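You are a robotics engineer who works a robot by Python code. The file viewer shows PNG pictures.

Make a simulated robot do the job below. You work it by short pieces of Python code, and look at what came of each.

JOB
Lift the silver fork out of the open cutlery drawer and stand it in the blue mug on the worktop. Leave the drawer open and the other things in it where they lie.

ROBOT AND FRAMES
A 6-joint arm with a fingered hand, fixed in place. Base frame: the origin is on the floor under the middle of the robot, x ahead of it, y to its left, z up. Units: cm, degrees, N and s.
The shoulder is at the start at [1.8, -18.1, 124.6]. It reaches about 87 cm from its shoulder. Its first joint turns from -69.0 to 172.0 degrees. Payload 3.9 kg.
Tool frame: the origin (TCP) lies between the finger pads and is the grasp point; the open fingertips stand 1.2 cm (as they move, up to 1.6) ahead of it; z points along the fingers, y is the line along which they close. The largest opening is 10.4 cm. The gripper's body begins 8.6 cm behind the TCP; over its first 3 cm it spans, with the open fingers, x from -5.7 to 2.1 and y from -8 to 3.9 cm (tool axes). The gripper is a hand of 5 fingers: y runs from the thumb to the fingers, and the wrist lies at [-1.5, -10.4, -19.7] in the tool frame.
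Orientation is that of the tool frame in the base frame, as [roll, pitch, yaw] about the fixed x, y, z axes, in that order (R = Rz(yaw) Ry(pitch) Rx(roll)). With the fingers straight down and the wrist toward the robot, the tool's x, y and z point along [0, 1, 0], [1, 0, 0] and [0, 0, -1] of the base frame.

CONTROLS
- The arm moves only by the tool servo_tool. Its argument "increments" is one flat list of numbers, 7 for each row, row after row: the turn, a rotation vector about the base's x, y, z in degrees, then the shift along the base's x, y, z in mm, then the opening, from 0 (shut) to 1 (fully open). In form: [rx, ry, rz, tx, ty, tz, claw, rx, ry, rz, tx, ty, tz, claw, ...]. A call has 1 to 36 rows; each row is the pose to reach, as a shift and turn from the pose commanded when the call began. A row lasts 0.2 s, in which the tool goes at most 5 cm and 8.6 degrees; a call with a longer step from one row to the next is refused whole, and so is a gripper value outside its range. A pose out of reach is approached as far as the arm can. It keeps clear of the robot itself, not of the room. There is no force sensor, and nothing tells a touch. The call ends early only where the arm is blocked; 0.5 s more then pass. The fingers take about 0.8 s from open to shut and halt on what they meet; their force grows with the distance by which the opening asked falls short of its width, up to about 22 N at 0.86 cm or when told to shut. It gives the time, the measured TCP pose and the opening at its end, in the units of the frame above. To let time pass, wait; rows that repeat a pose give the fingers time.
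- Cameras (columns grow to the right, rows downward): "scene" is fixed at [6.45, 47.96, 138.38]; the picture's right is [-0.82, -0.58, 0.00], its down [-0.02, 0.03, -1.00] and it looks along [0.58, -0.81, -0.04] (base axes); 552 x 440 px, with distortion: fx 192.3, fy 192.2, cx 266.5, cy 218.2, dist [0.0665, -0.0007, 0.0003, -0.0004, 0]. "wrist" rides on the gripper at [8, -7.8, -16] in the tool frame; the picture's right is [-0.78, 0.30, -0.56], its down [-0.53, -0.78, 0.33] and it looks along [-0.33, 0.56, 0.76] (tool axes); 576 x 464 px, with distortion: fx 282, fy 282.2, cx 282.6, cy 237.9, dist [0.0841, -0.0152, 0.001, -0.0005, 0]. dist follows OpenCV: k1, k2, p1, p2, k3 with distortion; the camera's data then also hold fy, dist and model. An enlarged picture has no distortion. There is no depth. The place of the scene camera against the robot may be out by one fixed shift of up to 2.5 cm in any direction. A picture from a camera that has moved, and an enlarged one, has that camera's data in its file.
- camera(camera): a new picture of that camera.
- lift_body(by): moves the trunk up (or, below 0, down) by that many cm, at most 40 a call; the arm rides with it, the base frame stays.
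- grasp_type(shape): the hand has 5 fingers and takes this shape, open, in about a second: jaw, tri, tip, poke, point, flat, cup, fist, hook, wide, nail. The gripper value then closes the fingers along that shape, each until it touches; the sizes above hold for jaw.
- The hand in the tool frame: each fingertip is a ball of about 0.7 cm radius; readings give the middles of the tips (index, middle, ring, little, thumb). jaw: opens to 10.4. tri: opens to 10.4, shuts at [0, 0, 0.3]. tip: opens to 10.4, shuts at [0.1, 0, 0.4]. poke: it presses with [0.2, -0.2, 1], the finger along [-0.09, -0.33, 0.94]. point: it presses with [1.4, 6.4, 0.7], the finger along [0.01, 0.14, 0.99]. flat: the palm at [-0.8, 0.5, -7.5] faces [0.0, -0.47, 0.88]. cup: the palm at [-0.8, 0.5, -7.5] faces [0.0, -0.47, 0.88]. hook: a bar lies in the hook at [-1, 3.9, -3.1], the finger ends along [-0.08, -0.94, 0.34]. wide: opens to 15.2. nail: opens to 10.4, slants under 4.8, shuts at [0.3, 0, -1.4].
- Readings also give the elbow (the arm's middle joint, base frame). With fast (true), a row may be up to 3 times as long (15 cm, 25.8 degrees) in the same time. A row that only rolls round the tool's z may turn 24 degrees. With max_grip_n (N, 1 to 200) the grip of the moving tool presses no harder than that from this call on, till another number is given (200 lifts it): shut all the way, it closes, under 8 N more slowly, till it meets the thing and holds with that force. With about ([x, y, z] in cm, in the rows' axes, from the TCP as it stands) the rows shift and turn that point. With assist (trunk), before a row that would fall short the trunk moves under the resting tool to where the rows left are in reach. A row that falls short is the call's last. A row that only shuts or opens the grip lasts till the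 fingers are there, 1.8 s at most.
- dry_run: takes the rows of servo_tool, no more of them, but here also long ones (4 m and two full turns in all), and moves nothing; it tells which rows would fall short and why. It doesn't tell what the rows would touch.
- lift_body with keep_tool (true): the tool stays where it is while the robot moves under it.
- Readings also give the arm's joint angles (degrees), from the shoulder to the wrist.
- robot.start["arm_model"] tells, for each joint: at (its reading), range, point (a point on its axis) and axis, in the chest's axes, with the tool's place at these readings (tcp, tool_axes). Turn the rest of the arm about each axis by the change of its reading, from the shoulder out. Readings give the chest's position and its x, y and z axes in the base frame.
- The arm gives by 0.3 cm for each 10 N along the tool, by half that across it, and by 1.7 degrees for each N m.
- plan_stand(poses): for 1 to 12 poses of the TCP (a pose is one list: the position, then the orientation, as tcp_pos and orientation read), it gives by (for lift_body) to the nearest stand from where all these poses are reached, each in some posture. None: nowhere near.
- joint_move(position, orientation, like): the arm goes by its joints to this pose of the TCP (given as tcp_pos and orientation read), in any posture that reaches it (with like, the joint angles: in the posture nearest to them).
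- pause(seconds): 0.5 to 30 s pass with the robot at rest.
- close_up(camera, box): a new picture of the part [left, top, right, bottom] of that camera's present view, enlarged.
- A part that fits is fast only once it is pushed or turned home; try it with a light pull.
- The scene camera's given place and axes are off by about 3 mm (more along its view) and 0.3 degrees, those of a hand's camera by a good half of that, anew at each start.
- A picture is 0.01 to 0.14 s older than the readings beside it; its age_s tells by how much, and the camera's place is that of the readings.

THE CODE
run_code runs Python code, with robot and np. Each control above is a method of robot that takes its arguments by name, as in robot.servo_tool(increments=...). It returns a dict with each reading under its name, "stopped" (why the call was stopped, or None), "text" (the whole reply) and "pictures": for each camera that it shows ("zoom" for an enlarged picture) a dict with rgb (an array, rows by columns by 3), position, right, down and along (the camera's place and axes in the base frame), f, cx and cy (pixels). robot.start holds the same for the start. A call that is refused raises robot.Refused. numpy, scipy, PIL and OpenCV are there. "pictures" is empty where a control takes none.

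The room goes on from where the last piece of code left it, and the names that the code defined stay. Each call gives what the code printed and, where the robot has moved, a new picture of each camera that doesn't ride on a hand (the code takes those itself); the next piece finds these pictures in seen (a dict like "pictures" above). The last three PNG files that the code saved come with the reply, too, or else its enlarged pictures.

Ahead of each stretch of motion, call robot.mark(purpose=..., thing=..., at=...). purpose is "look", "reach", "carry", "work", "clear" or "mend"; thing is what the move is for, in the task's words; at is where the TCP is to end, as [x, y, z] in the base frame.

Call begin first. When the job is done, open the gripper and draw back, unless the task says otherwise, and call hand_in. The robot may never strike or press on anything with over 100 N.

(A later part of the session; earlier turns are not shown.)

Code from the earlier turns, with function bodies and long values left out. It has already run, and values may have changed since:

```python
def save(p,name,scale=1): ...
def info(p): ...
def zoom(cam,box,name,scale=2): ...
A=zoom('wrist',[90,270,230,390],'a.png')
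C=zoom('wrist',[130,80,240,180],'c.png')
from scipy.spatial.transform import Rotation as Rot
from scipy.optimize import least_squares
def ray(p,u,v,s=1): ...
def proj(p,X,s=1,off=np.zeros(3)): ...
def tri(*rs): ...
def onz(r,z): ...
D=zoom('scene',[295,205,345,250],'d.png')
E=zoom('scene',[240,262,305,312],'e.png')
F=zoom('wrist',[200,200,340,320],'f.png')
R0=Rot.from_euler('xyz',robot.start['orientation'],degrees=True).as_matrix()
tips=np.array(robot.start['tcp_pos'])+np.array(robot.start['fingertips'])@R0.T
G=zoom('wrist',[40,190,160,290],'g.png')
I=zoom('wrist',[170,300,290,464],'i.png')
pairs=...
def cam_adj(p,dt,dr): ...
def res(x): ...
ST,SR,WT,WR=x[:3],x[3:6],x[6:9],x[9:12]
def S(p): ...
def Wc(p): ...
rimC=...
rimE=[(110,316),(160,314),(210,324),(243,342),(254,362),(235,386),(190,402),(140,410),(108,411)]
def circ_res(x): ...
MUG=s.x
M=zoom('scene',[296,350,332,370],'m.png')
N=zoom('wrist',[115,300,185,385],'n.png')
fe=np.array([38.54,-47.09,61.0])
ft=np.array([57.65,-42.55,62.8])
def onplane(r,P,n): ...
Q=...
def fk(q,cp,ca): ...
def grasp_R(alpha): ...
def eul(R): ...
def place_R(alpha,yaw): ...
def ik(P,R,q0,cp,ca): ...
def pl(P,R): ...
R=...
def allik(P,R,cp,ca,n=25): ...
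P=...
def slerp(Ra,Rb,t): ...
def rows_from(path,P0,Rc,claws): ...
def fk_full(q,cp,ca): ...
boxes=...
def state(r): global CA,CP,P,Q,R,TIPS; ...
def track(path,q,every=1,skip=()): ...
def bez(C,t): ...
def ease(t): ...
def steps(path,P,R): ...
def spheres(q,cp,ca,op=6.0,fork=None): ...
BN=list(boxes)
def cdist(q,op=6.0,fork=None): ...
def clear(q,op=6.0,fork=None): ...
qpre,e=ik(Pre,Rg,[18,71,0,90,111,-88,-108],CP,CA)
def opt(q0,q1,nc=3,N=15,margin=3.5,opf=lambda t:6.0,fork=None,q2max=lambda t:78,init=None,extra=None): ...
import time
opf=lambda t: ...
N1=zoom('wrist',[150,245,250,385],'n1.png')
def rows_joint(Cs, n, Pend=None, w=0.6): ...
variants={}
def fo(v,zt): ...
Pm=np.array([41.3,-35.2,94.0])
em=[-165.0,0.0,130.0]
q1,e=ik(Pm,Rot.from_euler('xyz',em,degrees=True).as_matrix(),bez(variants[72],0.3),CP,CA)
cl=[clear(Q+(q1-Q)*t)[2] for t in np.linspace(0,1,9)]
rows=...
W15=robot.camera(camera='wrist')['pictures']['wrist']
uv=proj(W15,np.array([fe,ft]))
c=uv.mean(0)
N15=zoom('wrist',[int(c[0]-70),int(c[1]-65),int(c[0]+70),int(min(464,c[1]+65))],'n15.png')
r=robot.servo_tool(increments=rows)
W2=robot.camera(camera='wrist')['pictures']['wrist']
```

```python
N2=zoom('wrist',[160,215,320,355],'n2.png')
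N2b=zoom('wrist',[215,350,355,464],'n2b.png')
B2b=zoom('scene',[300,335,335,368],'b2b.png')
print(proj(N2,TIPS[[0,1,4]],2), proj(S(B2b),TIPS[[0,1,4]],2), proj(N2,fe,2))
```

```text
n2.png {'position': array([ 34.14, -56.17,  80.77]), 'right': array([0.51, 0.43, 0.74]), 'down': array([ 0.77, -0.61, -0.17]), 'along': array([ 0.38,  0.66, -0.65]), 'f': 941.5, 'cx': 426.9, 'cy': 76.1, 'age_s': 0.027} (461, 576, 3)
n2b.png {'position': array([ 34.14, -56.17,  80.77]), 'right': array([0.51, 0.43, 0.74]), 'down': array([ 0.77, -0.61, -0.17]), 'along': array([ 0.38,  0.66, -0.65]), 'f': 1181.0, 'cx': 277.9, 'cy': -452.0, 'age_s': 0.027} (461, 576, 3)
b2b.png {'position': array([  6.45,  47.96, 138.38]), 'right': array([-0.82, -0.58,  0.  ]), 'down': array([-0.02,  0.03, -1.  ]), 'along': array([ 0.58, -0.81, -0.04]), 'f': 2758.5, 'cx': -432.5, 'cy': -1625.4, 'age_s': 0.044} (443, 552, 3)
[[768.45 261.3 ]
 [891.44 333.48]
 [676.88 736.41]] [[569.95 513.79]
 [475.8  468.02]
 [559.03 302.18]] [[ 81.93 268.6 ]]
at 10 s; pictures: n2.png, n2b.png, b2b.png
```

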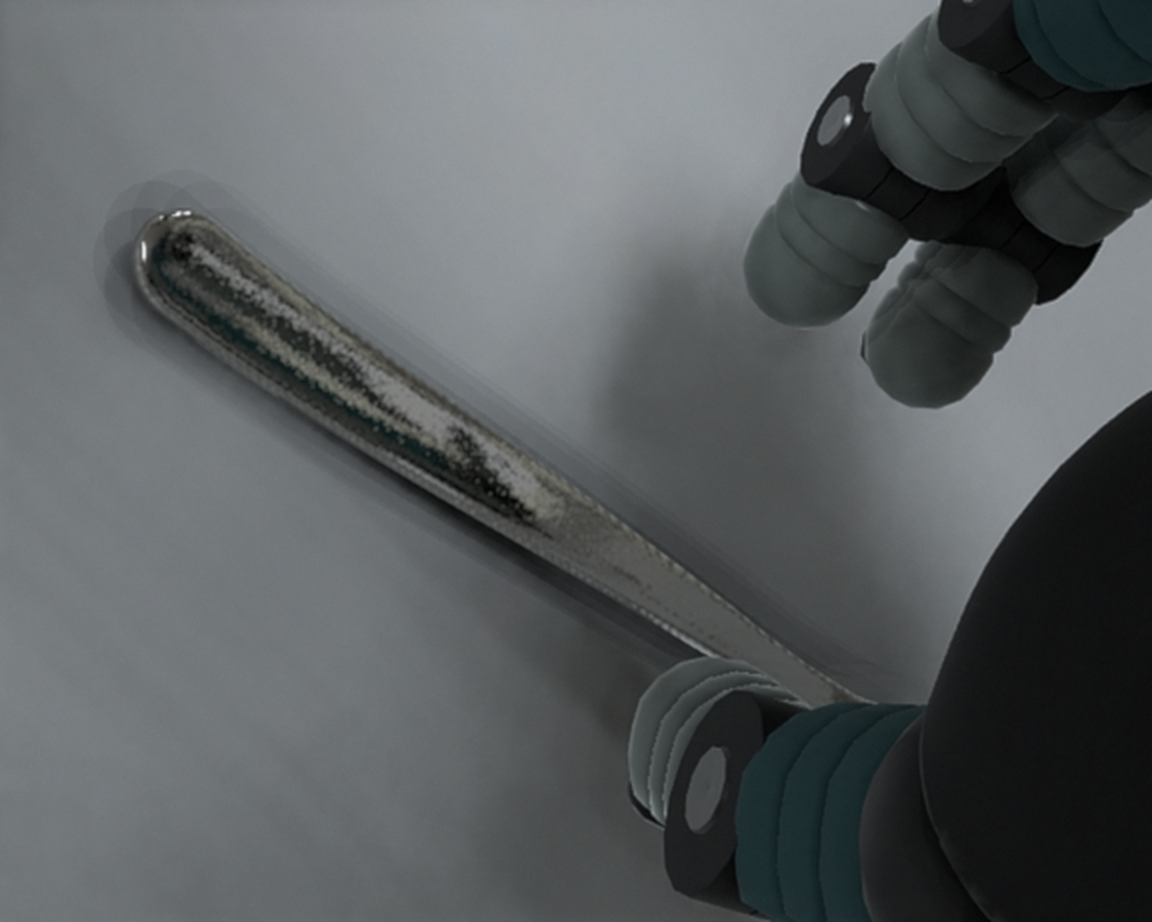

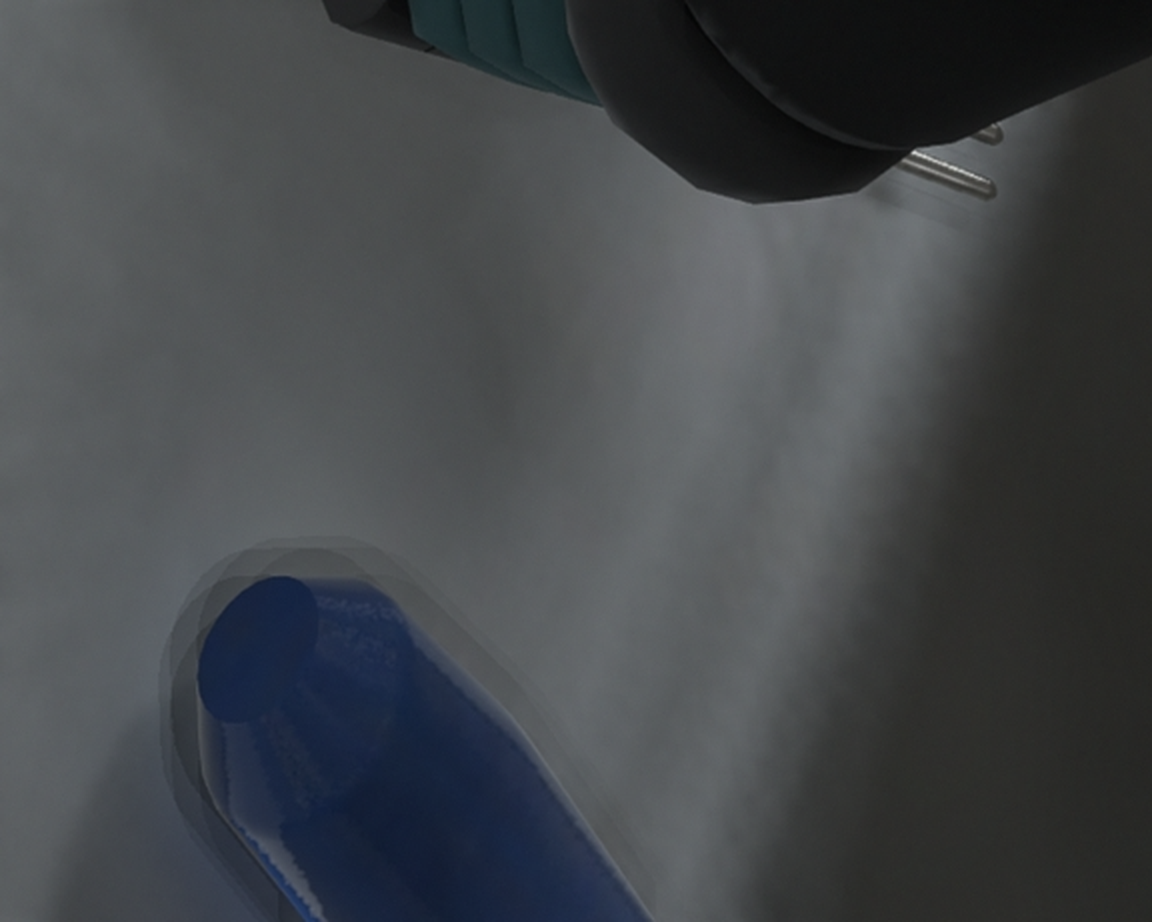

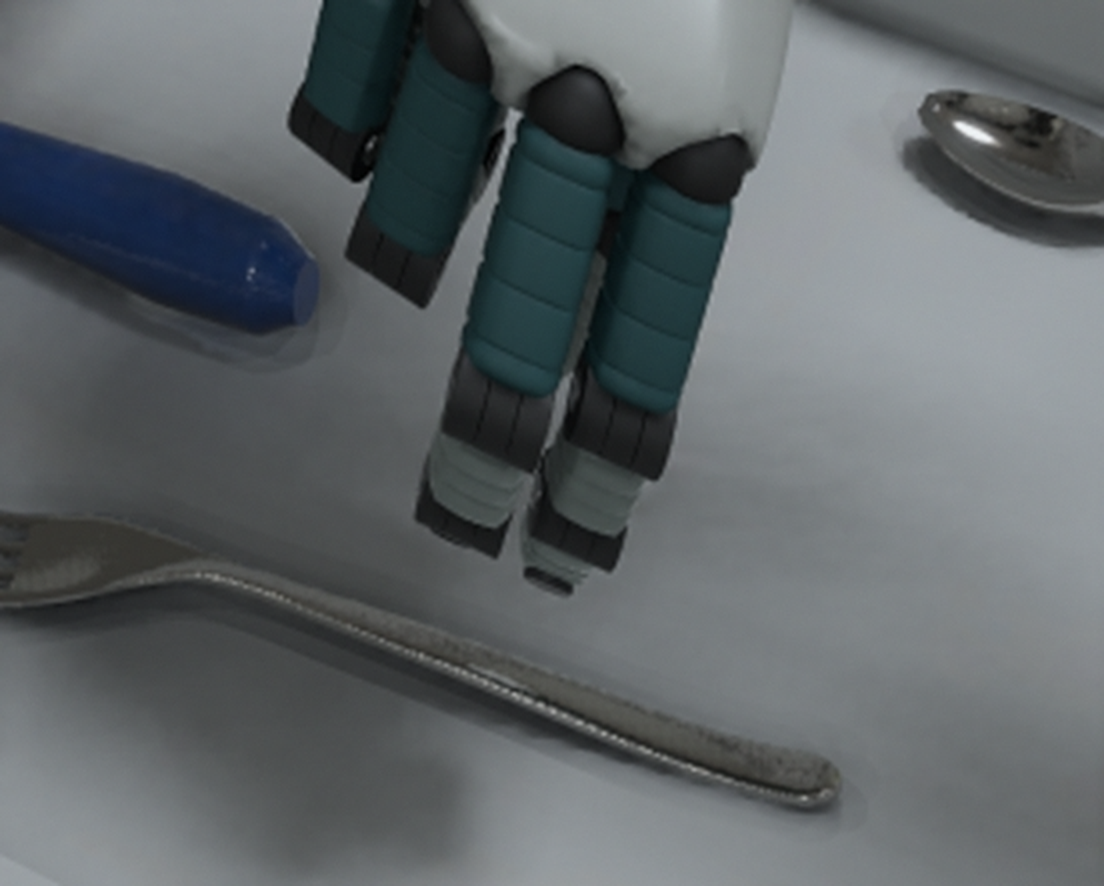

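```python
print('F tips',proj(F,tips[:3],2),' I thumb',proj(I,tips[4],2))
camT=np.array([[-0.78,0.30,-0.56],[-0.53,-0.78,0.33],[-0.33,0.56,0.76]])
def wadj(p,e,n):
    # e: error of the mount in camera axes; n: noise of this view's reading in base axes
    Rc=np.stack([p['right'],p['down'],p['along']],1)
    return cam_adj(cam_adj(p,Rc@e[:3],Rc@e[3:]),n[:3],n[3:])
views={'0':[A,N,G,I,F,C],'1':[N1],'15':[N15],'2':[N2,N2b]}
def vid(p):
    for i,(k,l) in enumerate(views.items()):
        if any(p is q for q in l): return i
    return None
obs={k:list(v) for k,v in pairs.items()}
obs['fork_end']=[(N,458,838),(M,982,579),(N1,396,864),(N15,256,721),(N2,146,222)]
obs['tineL']+=[(N15,896,189)]
obs['tineR']+=[(N15,933,250),(N2b,993,191)]
obs['slot']+=[(N1,554,276),(N15,753,322)]
obs['blue_end']+=[(N1,801,478),(N2b,258,649)]
obs['bar_L']+=[(N1,591,68),(N15,1028,172)]
names=list(obs)
X0=np.array([tri(*[ray(o[0] if vid(o[0]) is not None else S(o[0]),o[1],o[2],2) for o in obs[n]])[0] for n in names])
TIPS2=TIPS.copy()
def unpack(x): return x[:6],x[6:12],x[12:36].reshape(4,6),x[36:].reshape(-1,3)
def camof(p,x):
    sc,we,nz,_=unpack(x); i=vid(p)
    return cam_adj(p,sc[:3],sc[3:]) if i is None else wadj(p,we,nz[i])
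def res(x,usetips=1.0):
    sc,we,nz,X=unpack(x)
    r=[sc[:3]/1.4,sc[3:]/np.radians(.25),we[:3]/.2,we[3:]/np.radians(.2),nz[:,:3].ravel()/.05,nz[:,3:].ravel()/np.radians(.12)]
    for n,Pn in zip(names,X):
        for p,u,v in obs[n]: r.append((proj(camof(p,x),Pn,2)[0]-[u,v])/(5 if n=='fork_end' else 3))
    r.append((proj(camof(D,x),tips[[0,4]],2)-[[203,675],[662,716]]).ravel()/6)
    r.append(usetips*(proj(wadj(N2,we,np.zeros(6)),TIPS2[[0,1]],2)-[[803,267],[926,346]]).ravel()/10)
    r.append(usetips*(proj(wadj(F,we,np.zeros(6)),tips[[1,2]],2)-[[860,262],[1000,327]]).ravel()/10)
    return np.concatenate(r)
for ut in(0.0,1.0):
    s=least_squares(res,np.r_[ST,SR,np.zeros(30),X0.ravel()],args=(ut,),x_scale='jac'); XB=s.x
    sc,we,nz,X=unpack(XB); sd=np.sqrt(np.diag(np.linalg.inv(s.jac.T@s.jac)))
    print('cost',s.cost,'scene',sc[:3],np.degrees(sc[3:]),'wrist',we[:3],np.degrees(we[3:]))
    print(nz[:,:3],np.degrees(nz[:,3:]))
    for n,Pn,e in zip(names,X,sd[36:].reshape(-1,3)): print(n,Pn,e)
    print(proj(wadj(N2,we,np.zeros(6)),TIPS2[[0,1]],2),proj(camof(B2b,XB),TIPS2[[0,1]],2))
```

```text
F tips [[711.39 172.85]
 [830.57 264.6 ]
 [980.09 339.38]]  I thumb [[624.47 485.93]]
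cost 4.962649568416854 scene [ 2.02 -0.02 -0.58] [-0.05  0.07 -0.01] wrist [0.   0.1  0.15] [ 0.03 -0.02 -0.08]
[[-0.    0.01 -0.01]
 [-0.01 -0.02  0.  ]
 [ 0.01  0.02  0.  ]
 [ 0.   -0.   -0.01]] [[ 0.08  0.01  0.03]
 [-0.08  0.04 -0.05]
 [ 0.04 -0.04  0.04]
 [-0.01  0.01  0.02]]
fork_end [ 38.48 -46.83  62.21] [0.1  0.11 0.22]
tineL [ 57.08 -41.43  64.01] [0.13 0.13 0.24]
tineR [ 57.55 -43.35  63.97] [0.12 0.12 0.2 ]
slot [ 52.79 -43.4   62.4 ] [0.12 0.12 0.25]
blue_end [ 50.86 -52.06  63.28] [0.11 0.1  0.22]
corner_top [ 51.64 -22.12  91.41] [0.12 0.12 0.19]
corner_bot [ 51.65 -22.09  87.49] [0.12 0.12 0.2 ]
bar_L [ 51.8  -38.77  80.  ] [0.11 0.1  0.2 ]
bar_R [ 51.87 -58.81  79.75] [0.14 0.2  0.24]
spoon_end [ 29.01 -64.95  62.25] [0.14 0.23 0.35]
wmug [ 62.84 -49.69 100.66] [0.15 0.17 0.17]
[[768.13 253.46]
 [891.94 326.59]] [[570.07 566.88]
 [474.44 520.07]]
cost 10.611983624006536 scene [ 1.78  0.42 -0.48] [-0.02  0.11  0.02] wrist [-0.26  0.01  0.24] [-0.04 -0.01 -0.14]
[[-0.    0.01 -0.  ]
 [-0.02 -0.03  0.  ]
 [ 0.02  0.02  0.01]
 [ 0.01  0.01 -0.01]] [[ 0.05  0.03  0.01]
 [-0.14  0.08 -0.07]
 [ 0.04 -0.08  0.05]
 [ 0.    0.01  0.03]]
fork_end [ 38.38 -46.78  61.88] [0.09 0.1  0.17]
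tineL [ 57.06 -41.35  63.69] [0.13 0.12 0.2 ]
tineR [ 57.53 -43.27  63.66] [0.11 0.1  0.15]
slot [ 52.75 -43.33  62.07] [0.12 0.11 0.2 ]
blue_end [ 50.82 -52.03  62.95] [0.11 0.09 0.16]
corner_top [ 51.61 -21.99  91.21] [0.11 0.1  0.17]
corner_bot [ 51.62 -21.96  87.27] [0.11 0.1  0.18]
bar_L [ 51.75 -38.65  79.77] [0.1  0.08 0.17]
bar_R [ 51.82 -58.72  79.56] [0.14 0.19 0.22]
spoon_end [ 28.9  -64.95  61.94] [0.13 0.23 0.33]
wmug [ 62.77 -49.5  100.56] [0.15 0.14 0.17]
[[791.18 260.48]
 [914.72 333.75]] [[566.96 546.44]
 [471.9  499.92]]
at 10 s; pictures: none, as the robot has not moved
```

```python
fe=np.array([38.4,-46.8,61.95]); ft=np.array([57.3,-42.33,63.7])
fd=ft-fe; fd[2]=0; fd/=np.linalg.norm(fd); fn=np.array([-fd[1],fd[0],0])
boxes['worktop']=([51.55,-200,87.2],[116,-21.9,91.4]); boxes['bar']=([51.15,-59,79.0],[55.5,-38.6,80.5]); boxes['cab']=([55.1,-200,70.3],[116,-23,87.5])
boxes['front']=([20.3,-74,55],[23.5,-23.4,73]); boxes['wallL']=([22,-28.7,58],[56,-27.2,70.5]); boxes['wallR']=([22,-70,58],[56,-67.5,70.5]); boxes['wmug']=([58.8,-54,90],[67,-43,100.8])
BL=np.array([b[0] for b in boxes.values()],float);BH=np.array([b[1] for b in boxes.values()],float)
Rg=Rot.from_rotvec(fd*np.radians(2)).as_matrix()@grasp_R(11.5)
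print(Rg)
Gt=fe+fd*6.4; Gt[2]=63.75
for z_ in(63.75,62.8):
    q,e=ik(np.r_[Gt[:2],z_],Rg,Q,CP,CA); d,sp=cdist(q,2); print(np.round(q),e,sorted([(round(float(d[i].min()),1),sp[i][0],BN[d[i].argmin()]) for i in range(len(sp))])[:4])
path=[(P+(Gt-P)*ease(t),slerp(R,Rg,ease(t))) for t in np.linspace(0,1,6)[1:]]
rows=rows_from(path,P,R,[0.31,0.28,0.26,0.25,0.25]); dr=robot.dry_run(increments=rows)['text']; print(dr)
if dr.startswith('every') and clear(q,2)[2]>1.2:
    robot.mark(purpose='reach',thing='silver fork',at=[float(Gt[0]),float(Gt[1]),63.0])
    r=robot.servo_tool(increments=rows); print(r['text']); state(r)
    N3=zoom('wrist',[190,215,330,345],'n3.png'); B3=zoom('scene',[298,340,333,372],'b3.png'); B3w=zoom('scene',[275,280,365,350],'b3w.png')
    TIPS3=TIPS.copy(); print(TIPS3)
```

```text
[[-0.96 -0.23  0.19]
 [-0.22  0.97  0.08]
 [-0.2   0.03 -0.98]]
[  28.   59.    0.   83.   98. -100. -107.] 2.0001357790108123e-11 [(1.8, 'j6', 'worktop'), (1.9, 'j7', 'bar'), (2.0, 'j7', 'bar'), (2.8, 'j7', 'bar')]
[  28.   57.    0.   82.   97. -100. -108.] 3.0473280664186196e-14 [(1.8, 'j6', 'worktop'), (1.9, 'j7', 'bar'), (2.0, 'j7', 'bar'), (2.4, 'j7', 'bar')]
every row is in reach
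fingertips at the last pose, as now bent (base frame): [[43.2, -42.9, 63.2], [44.9, -42.5, 63.6], [46.0, -45.8, 69.6], [47.0, -45.7, 70.5], [45.2, -47.7, 63.3]]
t: 11.9
tcp_pos: [44.67, -45.36, 63.84]
orientation: [177.7, 11.8, -167.2]
grip_width: 2.71
shape: tri
fingertips: [[0.83, 1.96, 0.36], [-0.85, 1.96, 0.46], [-2.58, -0.68, -5.64], [-3.74, -0.83, -6.14], [-0.03, -2.17, 0.35]]
joint angles: [27.5, 59.2, 0.0, 84.2, 99.3, -98.8, -105.7]
elbow: [14.42, -46.64, 84.51]
joints allow a turn about the tool's z of: [50.0, -20.0]
trunk travel left (down, up): [-13.0, 32.7]
chest position: [4.57, -0.41, 101.57]
chest axes: [[0.9605, 0.0011, -0.2782], [0.0, 1.0, 0.0041], [0.2782, -0.0039, 0.9605]]
n3.png {'position': array([ 35.86, -56.02,  77.73]), 'right': array([0.57, 0.41, 0.72]), 'down': array([ 0.75, -0.61, -0.24]), 'along': array([ 0.34,  0.68, -0.66]), 'f': 1011.3, 'cx': 367.6, 'cy': 81.8, 'age_s': 0.05} (461, 576, 3)
b3.png {'position': array([  6.45,  47.96, 138.38]), 'right': array([-0.82, -0.58,  0.  ]), 'down': array([-0.02,  0.03, -1.  ]), 'along': array([ 0.58, -0.81, -0.04]), 'f': 2862.7, 'cx': -429.2, 'cy': -1757.1, 'age_s': 0.066} (443, 552, 3)
b3w.png {'position': array([  6.45,  47.96, 138.38]), 'right': array([-0.82, -0.58,  0.  ]), 'down': array([-0.02,  0.03, -1.  ]), 'along': array([ 0.58, -0.81, -0.04]), 'f': 1206.5, 'cx': -52.2, 'cy': -369.7, 'age_s': 0.066} (443, 552, 3)
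[[ 43.5  -43.6   63.4 ]
 [ 45.12 -43.23  63.64]
 [ 46.22 -45.94  69.86]
 [ 47.26 -45.87  70.58]
 [ 45.26 -47.43  63.42]]
at 12 s; pictures: scene, n3.png, b3.png, b3w.png
```

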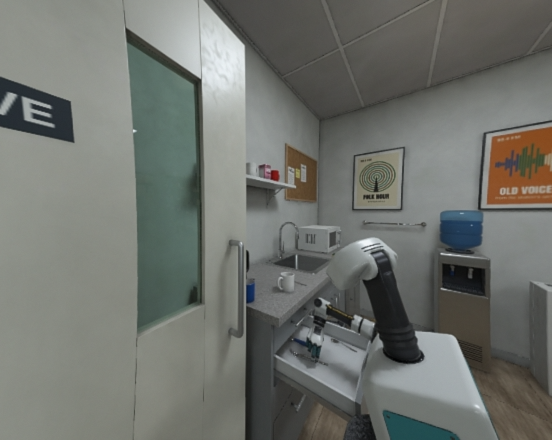

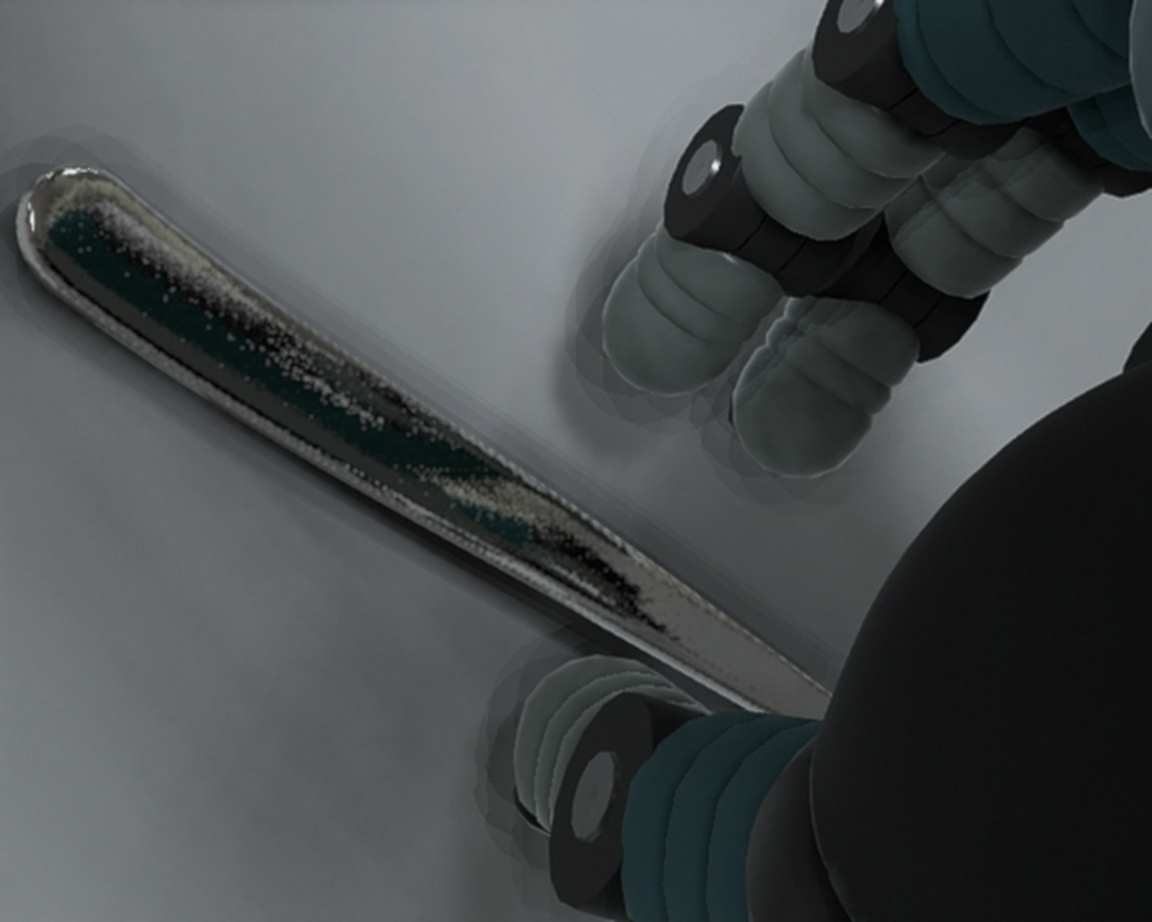

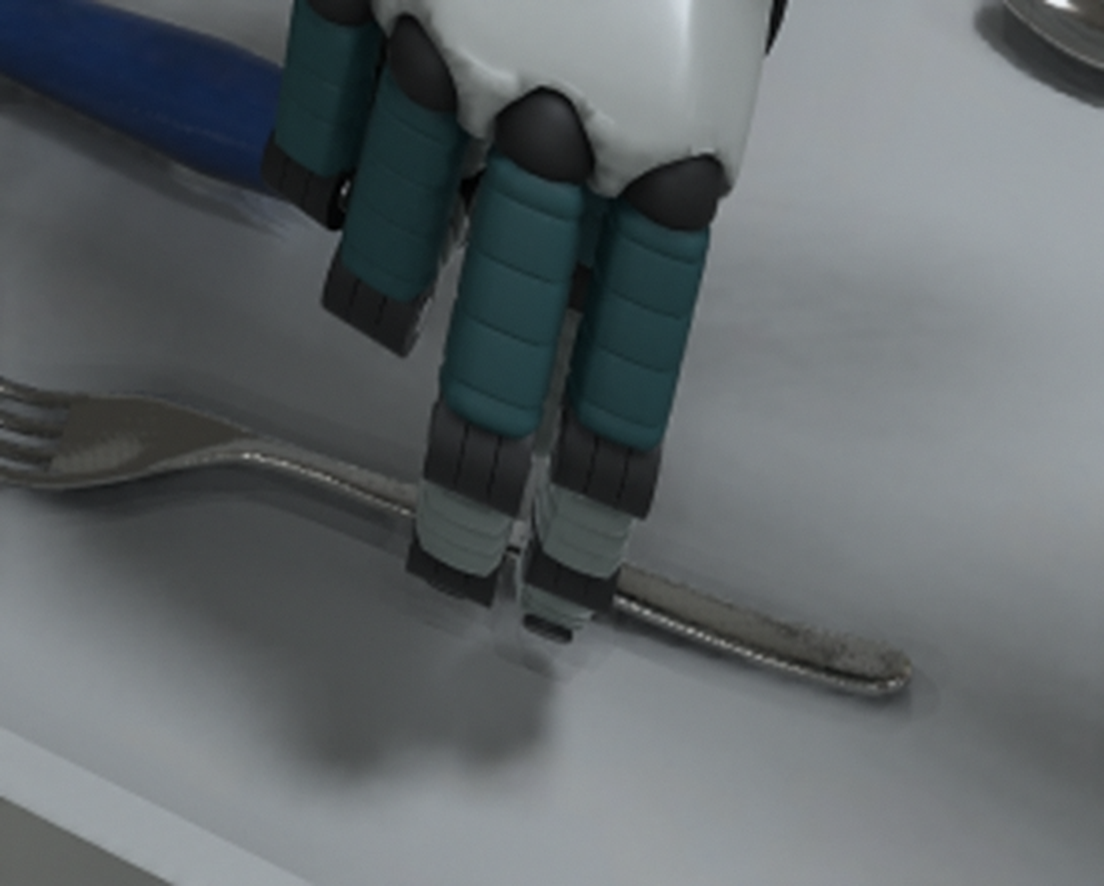

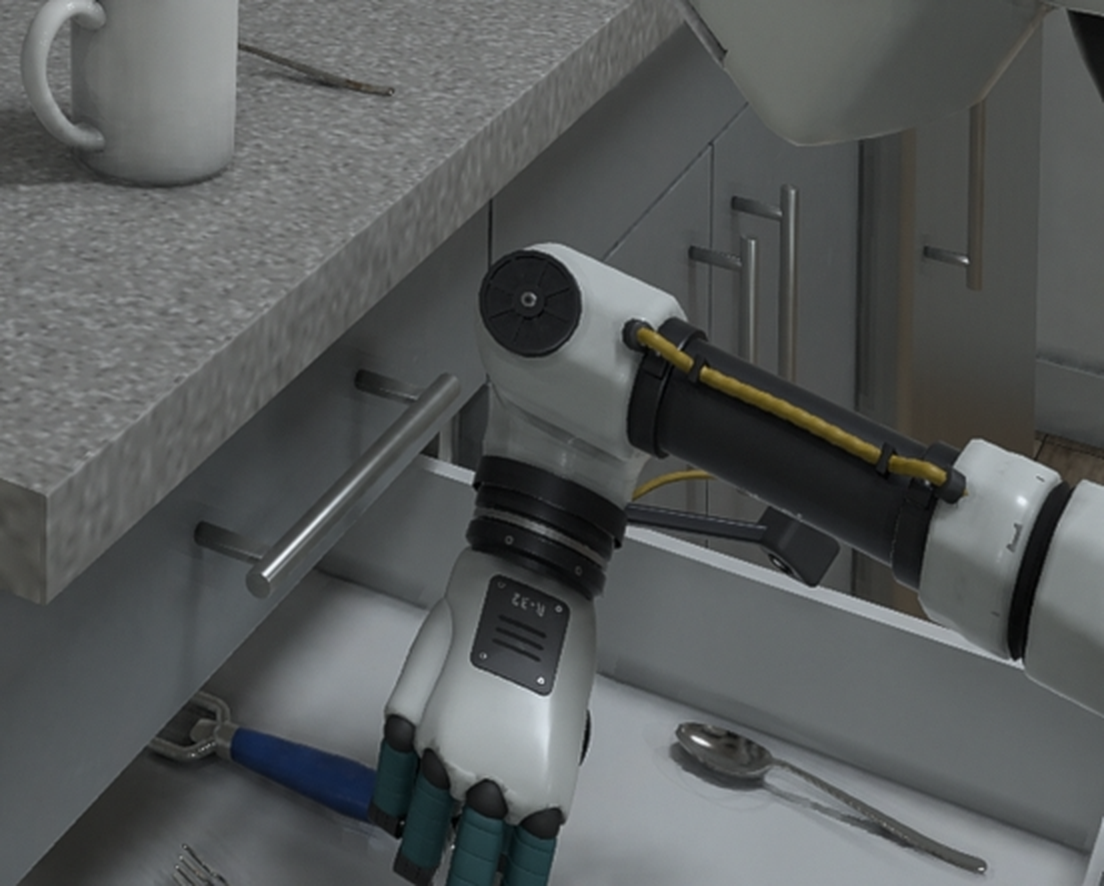

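```python
N3b=zoom('wrist',[215,320,355,464],'n3b.png')
print(proj(N3b,[[50.82,-52.03,62.95],[57.53,-43.27,63.66]],2))
B3z=zoom('scene',[308,353,326,368],'b3z.png')
print(proj(camof(B3z,XB),TIPS3[[0,1]],2))
```

```text
n3b.png {'position': array([ 35.86, -56.02,  77.73]), 'right': array([0.57, 0.41, 0.72]), 'down': array([ 0.75, -0.61, -0.24]), 'along': array([ 0.34,  0.68, -0.66]), 'f': 963.1, 'cx': 279.7, 'cy': -276.7, 'age_s': 0.05} (461, 576, 3)
[[ 508.35  816.93]
 [1128.62  358.26]]
b3z.png {'position': array([  6.45,  47.96, 138.38]), 'right': array([-0.82, -0.58,  0.  ]), 'down': array([-0.02,  0.03, -1.  ]), 'along': array([ 0.58, -0.81, -0.04]), 'f': 3294.2, 'cx': -558.5, 'cy': -2126.6, 'age_s': 0.066} (443, 552, 3)
[[512.   456.46]
 [399.5  408.53]]
at 12 s; pictures: n3b.png, b3z.png
```

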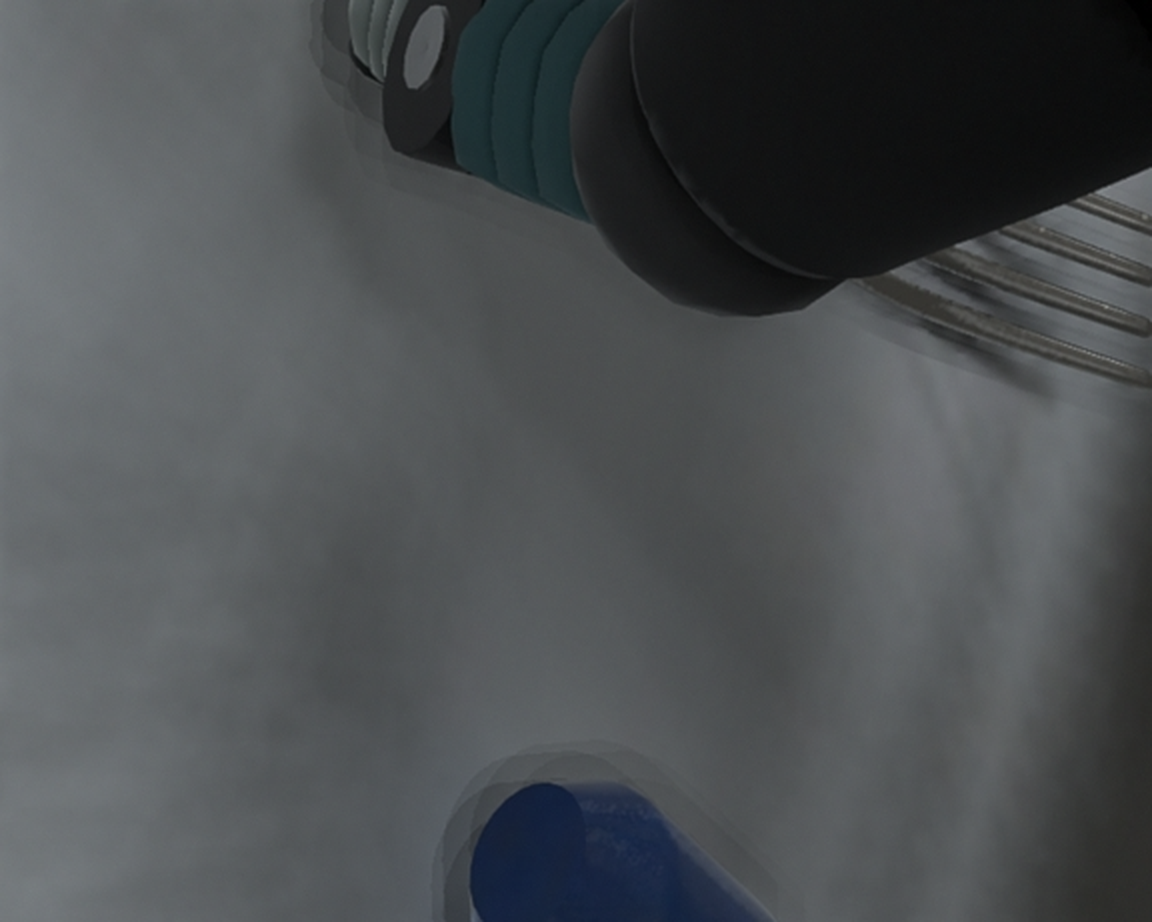

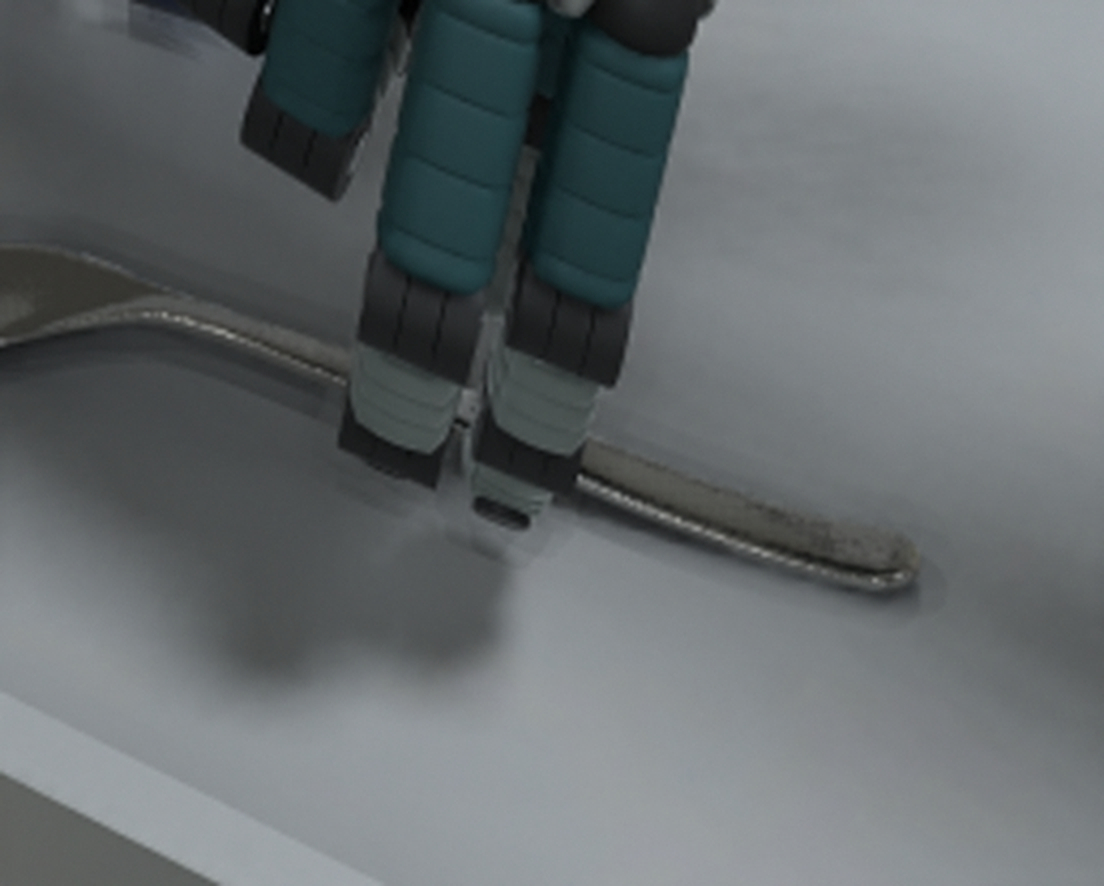

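```python
views={'0':[A,N,G,I,F,C],'1':[N1],'15':[N15],'2':[N2,N2b],'3':[N3,N3b]}
obs['fork_end']+=[(N3,28,184),(B3z,919,572)]
obs['blue_end']+=[(N3b,527,855)]
obs['tineR']+=[(N3b,1156,380)]
R3=R.copy(); R2=Rot.from_euler('xyz',[-179.4,15.1,-166.1],degrees=True).as_matrix()
def unpack(x): return x[:6],x[6:12],x[12:42].reshape(5,6),x[45:].reshape(-1,3)
def res(x):
    sc,we,nz,X=unpack(x); dt=x[42:45]
    r=[sc[:3]/1.4,sc[3:]/np.radians(.25),we[:3]/.2,we[3:]/np.radians(.2),nz[:,:3].ravel()/.05,nz[:,3:].ravel()/np.radians(.12),dt/0.2]
    for n,Pn in zip(names,X):
        for p,u,v in obs[n]: r.append((proj(camof(p,x),Pn,2)[0]-[u,v])/(5 if n=='fork_end' else 3))
    r.append((proj(camof(D,x),tips[[0,4]]+[R0@dt,[0,0,0]],2)-[[203,675],[662,716]]).ravel()/6)
    r.append((proj(wadj(N2,we,np.zeros(6)),TIPS2[[0,1]]+R2@dt,2)-[[803,267],[926,346]]).ravel()/6)
    r.append((proj(wadj(N3,we,np.zeros(6)),TIPS3[[0,1]]+R3@dt,2)-[[668,333],[802,412]]).ravel()/6)
    r.append((proj(wadj(F,we,np.zeros(6)),tips[[1,2]]+R0@dt,2)-[[860,262],[1000,327]]).ravel()/8)
    r.append((proj(camof(B3z,x),TIPS3[0]+R3@dt,2)[0]-[508,485])/7)
    r.append((proj(camof(B2b,x),TIPS2[0]+R2@dt,2)[0]-[555,558])/7)
    return np.concatenate(r)
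s=least_squares(res,np.r_[sc,we,np.zeros(33),X.ravel()],x_scale='jac'); XB=s.x
sc,we,nz,X=unpack(XB); dt=XB[42:45]; sd=np.sqrt(np.diag(np.linalg.inv(s.jac.T@s.jac)))
print('cost',s.cost,'scene',sc[:3],np.degrees(sc[3:]),'wrist',we[:3],np.degrees(we[3:]),'tip off',dt,R3@dt)
for n,Pn,e in zip(names,X,sd[45:].reshape(-1,3)): print(n,Pn,e)
print('balls',TIPS3[[0,1,4]]+R3@dt)
fe=X[0].copy(); ft=(X[1]+X[2])/2; fd=ft-fe; fd[2]=0; fd/=np.linalg.norm(fd); fn=np.array([-fd[1],fd[0],0])
for u,v in [(900,553),(800,523),(700,482),(600,445),(500,409),(400,373),(330,345)]:
    Pq=onplane(ray(camof(M,XB),u,v,2),fe,fn); print('scene s,z',round((Pq-fe)@fd,2),round(Pq[2],2))
for u,v in [(100,247),(200,328),(300,397),(400,460),(500,522),(600,585),(700,648)]:
    Pq=onplane(ray(camof(N3,XB),u,v,2),fe,fn); print('wrist s,z',round((Pq-fe)@fd,2),round(Pq[2],2))
print('tips s,n',[(round((t-fe)@fd,2),round((t-fe)@fn,2)) for t in TIPS3[[0,1,4]]+R3@dt])
```

```text
cost 19.168266082699894 scene [ 2.1  -0.16 -0.5 ] [-0.01  0.04 -0.05] wrist [-0.01  0.05  0.21] [-0.05  0.02 -0.09] tip off [-0.25  0.01 -0.11] [0.22 0.06 0.16]
fork_end [ 38.51 -46.92  62.24] [0.08 0.09 0.14]
tineL [ 57.08 -41.5   64.09] [0.11 0.12 0.18]
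tineR [ 57.55 -43.42  64.04] [0.1  0.1  0.14]
slot [ 52.79 -43.46  62.47] [0.1  0.11 0.18]
blue_end [ 50.85 -52.11  63.33] [0.1  0.09 0.14]
corner_top [ 51.65 -22.2   91.49] [0.11 0.09 0.17]
corner_bot [ 51.66 -22.18  87.57] [0.11 0.09 0.17]
bar_L [ 51.79 -38.81  80.09] [0.09 0.08 0.17]
bar_R [ 51.86 -58.84  79.83] [0.13 0.19 0.22]
spoon_end [ 29.02 -65.    62.3 ] [0.13 0.23 0.3 ]
wmug [ 62.78 -49.68 100.76] [0.14 0.15 0.18]
balls [[ 43.71 -43.55  63.56]
 [ 45.34 -43.17  63.81]
 [ 45.48 -47.38  63.58]]
scene s,z 1.3 62.28
scene s,z 2.86 62.31
scene s,z 4.45 62.53
scene s,z 6.05 62.69
scene s,z 7.67 62.83
scene s,z 9.31 62.98
scene s,z 10.47 63.12
wrist s,z 0.86 62.01
wrist s,z 2.08 61.87
wrist s,z 3.25 61.91
wrist s,z 4.41 62.05
wrist s,z 5.62 62.21
wrist s,z 6.91 62.36
wrist s,z 8.26 62.53
tips s,n [(np.float64(5.84), np.float64(2.08)), (np.float64(7.51), np.float64(2.07)), (np.float64(6.68), np.float64(-2.05))]
at 12 s; pictures: none, as the robot has not moved
```

```python
dv=np.array([0,0,-0.85])-0.12*fn
path=[(P+dv*t,R) for t in(0.45,0.85,1,1,1)]
robot.mark(purpose='reach',thing='silver fork',at=[float(v) for v in P+dv])
r=robot.servo_tool(increments=rows_from(path,P,R,[0.25,0.25,0.25,0.12,0.0]),max_grip_n=10); print(r['text']); state(r)
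N4=zoom('wrist',[190,215,330,345],'n4.png'); B4=zoom('scene',[280,335,336,375],'b4.png')
```

```text
t: 13.6
tcp_pos: [44.64, -45.25, 63.07]
orientation: [177.4, 11.8, -167.3]
grip_width: 0.51
shape: tri
fingertips: [[0.88, 1.19, 0.48], [-0.84, 0.71, 0.51], [-2.58, -0.68, -5.64], [-3.74, -0.83, -6.14], [0.1, -1.23, 0.3]]
joint angles: [27.6, 58.1, 0.0, 83.1, 98.3, -99.0, -106.5]
elbow: [14.78, -46.05, 84.03]
joints allow a turn about the tool's z of: [50.0, -20.0]
trunk travel left (down, up): [-13.0, 32.7]
chest position: [4.51, -0.32, 101.58]
chest axes: [[0.9607, 0.001, -0.2776], [-0.0001, 1.0, 0.0033], [0.2776, -0.0031, 0.9607]]
n4.png {'position': array([ 35.91, -55.77,  76.92]), 'right': array([0.57, 0.41, 0.71]), 'down': array([ 0.75, -0.61, -0.25]), 'along': array([ 0.34,  0.68, -0.65]), 'f': 1011.3, 'cx': 367.6, 'cy': 81.8, 'age_s': 0.038} (461, 576, 3)
b4.png {'position': array([  6.45,  47.96, 138.38]), 'right': array([-0.82, -0.58,  0.  ]), 'down': array([-0.02,  0.03, -1.  ]), 'along': array([ 0.58, -0.81, -0.04]), 'f': 1951.1, 'cx': -132.4, 'cy': -1117.6, 'age_s': 0.088} (443, 552, 3)
at 14 s; pictures: scene, n4.png, b4.png
```

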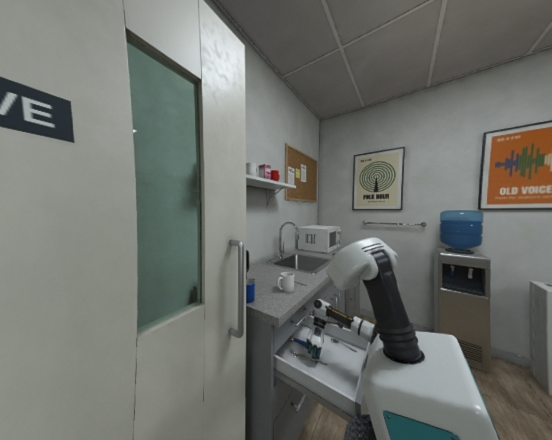

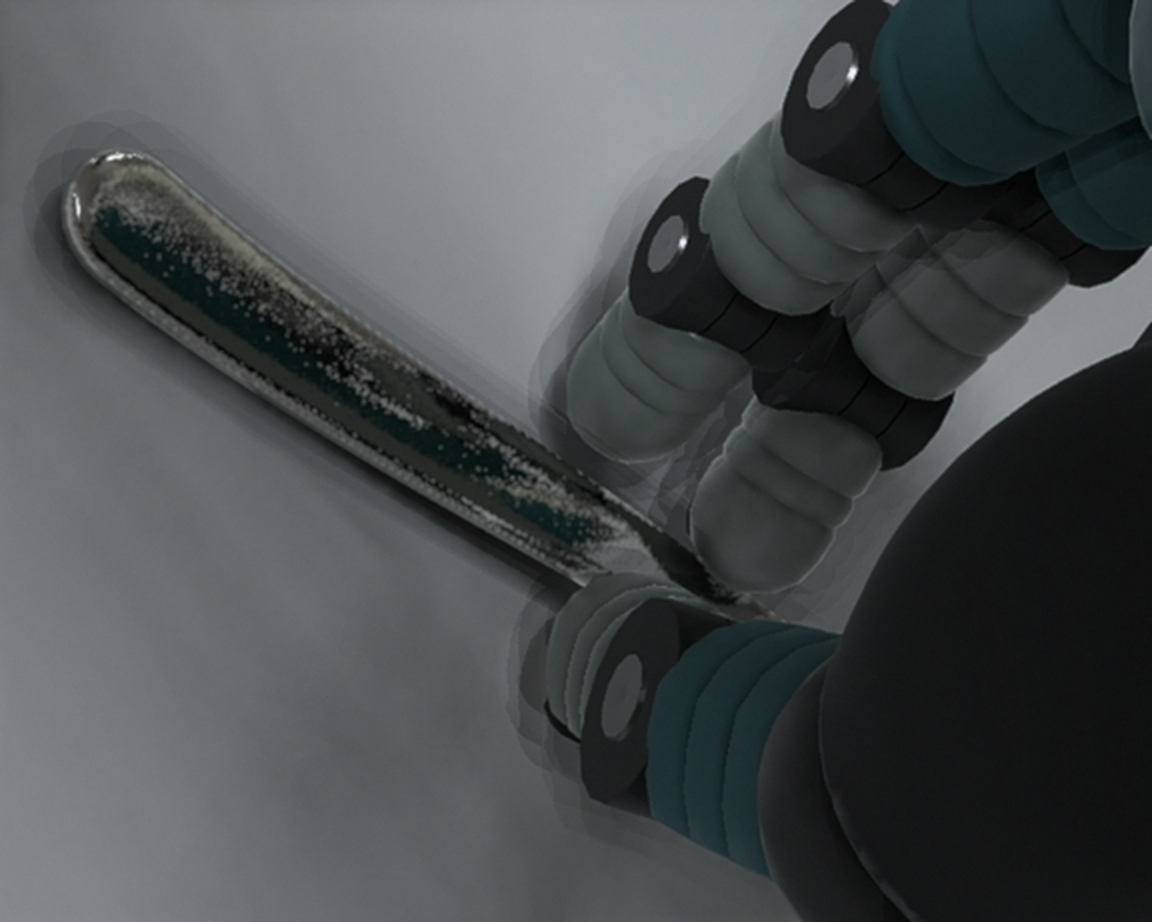

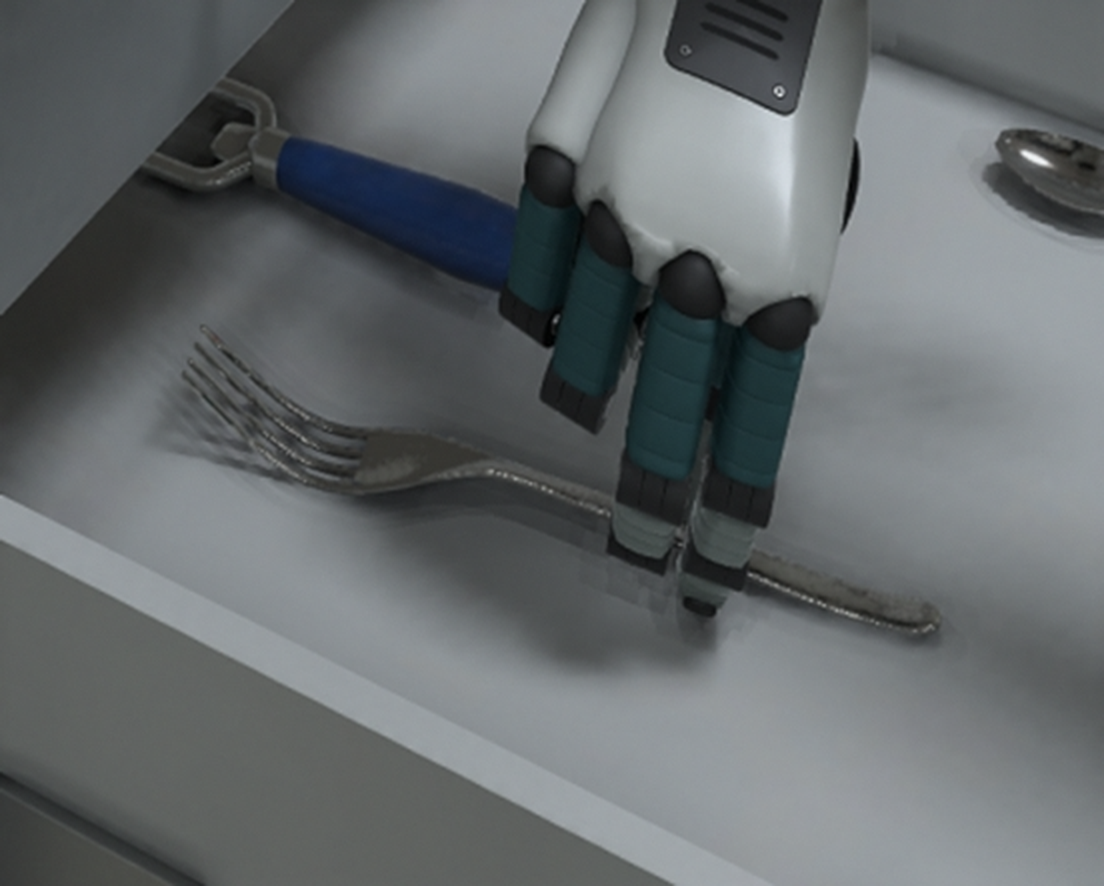

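```python
def circ_res(x):
    r=[]
    for u,v in rimC: Pq=onz(ray(camof(C,XB),u,v,2),x[2]); r.append(np.hypot(*(Pq[:2]-x[:2]))-x[3])
    for u,v in rimE: Pq=onz(ray(camof(E,XB),u,v,2),x[2]); r.append(np.hypot(*(Pq[:2]-x[:2]))-x[3])
    return r
s=least_squares(circ_res,MUG); MUG=s.x; print('mug',MUG,np.abs(s.fun).max())
PG,RGr,QG=P.copy(),R.copy(),Q.copy()
FK_=np.array([fe+fd*s_+[0,0,z_-fe[2]] for s_,z_ in[(0,62.2),(6,62.57),(11,63.0),(15,62.25),(19.2,64.05)]])
forkT=(FK_-P)@R; print(forkT)
boxes['opener']=([50.5,-54,60],[66,-50,64.8]); boxes['floor']=([22,-70,55],[60,-27,60.5]); boxes['spoon']=([28,-68,60],[43,-62,63.5])
boxes['mug']=([MUG[0]-4,MUG[1]-4,90],[MUG[0]+4,MUG[1]+4,MUG[2]-1.0]); boxes['head']=([0,-13,108],[36,13,145])
BL=np.array([b[0] for b in boxes.values()],float);BH=np.array([b[1] for b in boxes.values()],float);BN=list(boxes)
def placeR(fT,psi,lean):
    # fork's long axis (handle to tine tips) tilted from straight down by lean, tips toward the hand
    a=fT[-1]-fT[0]; a/=np.linalg.norm(a); n=np.array([0,0,1.])-a*a[2]; n/=np.linalg.norm(n)
    h=np.array([np.cos(np.radians(psi)),np.sin(np.radians(psi)),0]); l=np.radians(lean)
    ab=np.array([0,0,-1.])*np.cos(l)-h*np.sin(l); nb=h*np.cos(l)-np.array([0,0,1.])*np.sin(l)
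    return np.stack([ab,nb,np.cross(ab,nb)],1)@np.stack([a,n,np.cross(a,n)],1).T,h
for psi in(45,60,75):
    Rp,h=placeR(forkT,psi,12)
    for tipz in(MUG[2]+3,92.3):
        Pp=np.r_[MUG[:2]-h[:2]*(0 if tipz>100 else 2),tipz]-Rp@forkT[-1]
        q,e=ik(Pp,Rp,[80,15,0,70,30,-72,60],CP,CA); print(psi,Pp,np.round(q),round(e,2),fk(q,CP,CA)[2][3],clear(q,1.0))
```

```text
mug [ 73.61 -26.82 100.86   3.95] 0.17136988238828055
[[  6.39  -0.26  -0.46]
 [  0.44  -0.23   0.41]
 [ -4.54  -0.21   1.01]
 [ -8.3   -0.23   2.56]
 [-12.78  -0.15   1.66]]
45 [ 75.49 -25.25 116.51] [ 90.  11.   0.  85.  17. -84.  76.] 0.0 [ 40.42 -24.27  94.41] ('elbow', 'worktop', 3.1)
45 [ 74.08 -26.66 104.96] [ 70.  16.   0.  99.  22. -77.  78.] 0.0 [ 35.86 -27.19  84.32] ('hand', 'mug', 1.1)
60 [ 75.02 -24.82 116.51] [ 92.  18.   0.  80.  39. -84.  68.] 0.0 [ 39.74 -27.96  95.98] ('elbow', 'worktop', 4.3)
60 [ 74.02 -26.55 104.96] [ 73.  24.   0.  92.  45. -75.  68.] 0.0 [ 35.27 -31.45  86.45] ('hand', 'mug', 1.2)
75 [ 74.46 -24.52 116.51] [ 98.  21.   0.  67.  56. -85.  55.] 0.0 [ 39.31 -30.07  99.28] ('hand', 'kettle', 5.1)
75 [ 73.94 -26.45 104.96] [ 79.  28.   0.  79.  65. -78.  53.] 0.0 [ 35.92 -33.29  90.02] ('hand', 'mug', 1.1)
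at 14 s; pictures: none, as the robot has not moved
```

```python
Pl=P+np.array([-1.5,0.5,3.0]); ql,e=ik(Pl,R,Q,CP,CA); print(np.round(ql),e)
Rp,h=placeR(forkT,62,12); Pp=np.r_[MUG[:2],MUG[2]+3]-Rp@forkT[-1]
qm,e=ik(Pp,Rp,[92,18,0,80,39,-84,68],CP,CA); print(np.round(qm),e)
def extra(t,q,Pq,Rq):
    # keep the fork from pointing upward
    a=Rq@(forkT[-1]-forkT[0]); return [max(0,a[2]-3)*0.2]
t0=time.time()
Cc=opt(ql,qm,nc=5,N=26,margin=3.5,opf=lambda t:1.0,fork=forkT[[0,2,3,4]],q2max=lambda t:72,extra=extra); print(time.time()-t0)
for t in np.linspace(0,1,16):
    q=bez(Cc,t); Pq,Rq,pts=fk(q,CP,CA); print(np.round(Pq,1),'tines',np.round(Pq+Rq@forkT[-1]),np.round(q),'elb',np.round(pts[3]),clear(q,1.0,forkT[[0,2,3,4]]))
```

```text
[  22.   66.    0.   89.  107.  -94. -105.] 5.304459159525627e-13
[ 93.  18.   0.  78.  41. -84.  66.] 3.1753107812068574e-14
19.148911952972412
[ 43.1 -44.7  66.1] tines [ 56. -42.  67.] [  22.   66.    0.   89.  107.  -94. -105.] elb [ 13. -48.  88.] ('fork', 'cab', 2.3)
[ 41.  -42.3  68.1] tines [ 54. -42.  66.] [ 20.  69.   0.  99. 106. -93. -81.] elb [ 12. -49.  89.] ('fork', 'cab', 3.4)
[ 39.5 -39.6  71.2] tines [ 52. -41.  67.] [ 21.  71.   0. 106. 106. -95. -60.] elb [ 12. -49.  90.] ('j7', 'worktop', 3.2)
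[ 38.8 -37.3  75.2] tines [ 50. -41.  70.] [ 25.  72.   0. 111. 109. -98. -41.] elb [ 13. -50.  91.] ('j7', 'worktop', 3.4)
[ 38.7 -35.5  79.7] tines [ 48. -41.  73.] [  31.   73.    0.  114.  112. -101.  -23.] elb [ 14. -50.  92.] ('j7', 'worktop', 4.1)
[ 39.2 -34.   84.5] tines [ 47. -42.  78.] [  39.   73.    0.  115.  115. -103.   -7.] elb [ 15. -50.  93.] ('fork', 'bar', 3.2)
[ 40.2 -32.7  89.2] tines [ 46. -42.  82.] [  47.   72.    0.  115.  116. -105.    9.] elb [ 16. -50.  93.] ('hand', 'worktop', 3.7)
[ 41.7 -31.7  93.7] tines [ 46. -41.  86.] [  54.   71.    0.  114.  116. -105.   22.] elb [ 18. -49.  94.] ('hand', 'worktop', 3.7)
[ 43.8 -30.9  98. ] tines [ 46. -41.  90.] [  62.   68.    0.  112.  113. -105.   35.] elb [ 19. -49.  94.] ('fork', 'worktop', 4.3)
[ 46.6 -30.3 102.1] tines [ 48. -40.  93.] [  68.   63.    0.  110.  108. -105.   45.] elb [ 22. -48.  94.] ('fork', 'worktop', 3.3)
[ 50.2 -29.8 105.8] tines [ 50. -38.  96.] [  74.   58.    0.  107.  100. -104.   53.] elb [ 25. -46.  94.] ('fork', 'worktop', 3.8)
[ 54.3 -29.2 109.3] tines [ 54. -36.  99.] [  79.   51.    0.  104.   90. -102.   59.] elb [ 29. -44.  94.] ('fork', 'worktop', 6.1)
[ 59.  -28.4 112.2] tines [ 58. -34. 101.] [  83.   42.    0.   99.   79. -100.   62.] elb [ 32. -40.  94.] ('fork', 'wmug', 7.8)
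[ 64.  -27.3 114.6] tines [ 63. -32. 103.] [ 87.  34.   0.  94.  66. -97.  64.] elb [ 35. -36.  94.] ('fork', 'mug', 6.2)
[ 69.3 -26.  116.1] tines [ 68. -29. 104.] [ 90.  26.   0.  88.  53. -92.  65.] elb [ 38. -32.  95.] ('fork', 'mug', 3.1)
[ 75.  -24.8 116.5] tines [ 74. -27. 104.] [ 93.  18.   0.  78.  41. -84.  66.] elb [ 40. -28.  96.] ('fork', 'mug', 3.0)
at 14 s; pictures: none, as the robot has not moved
```

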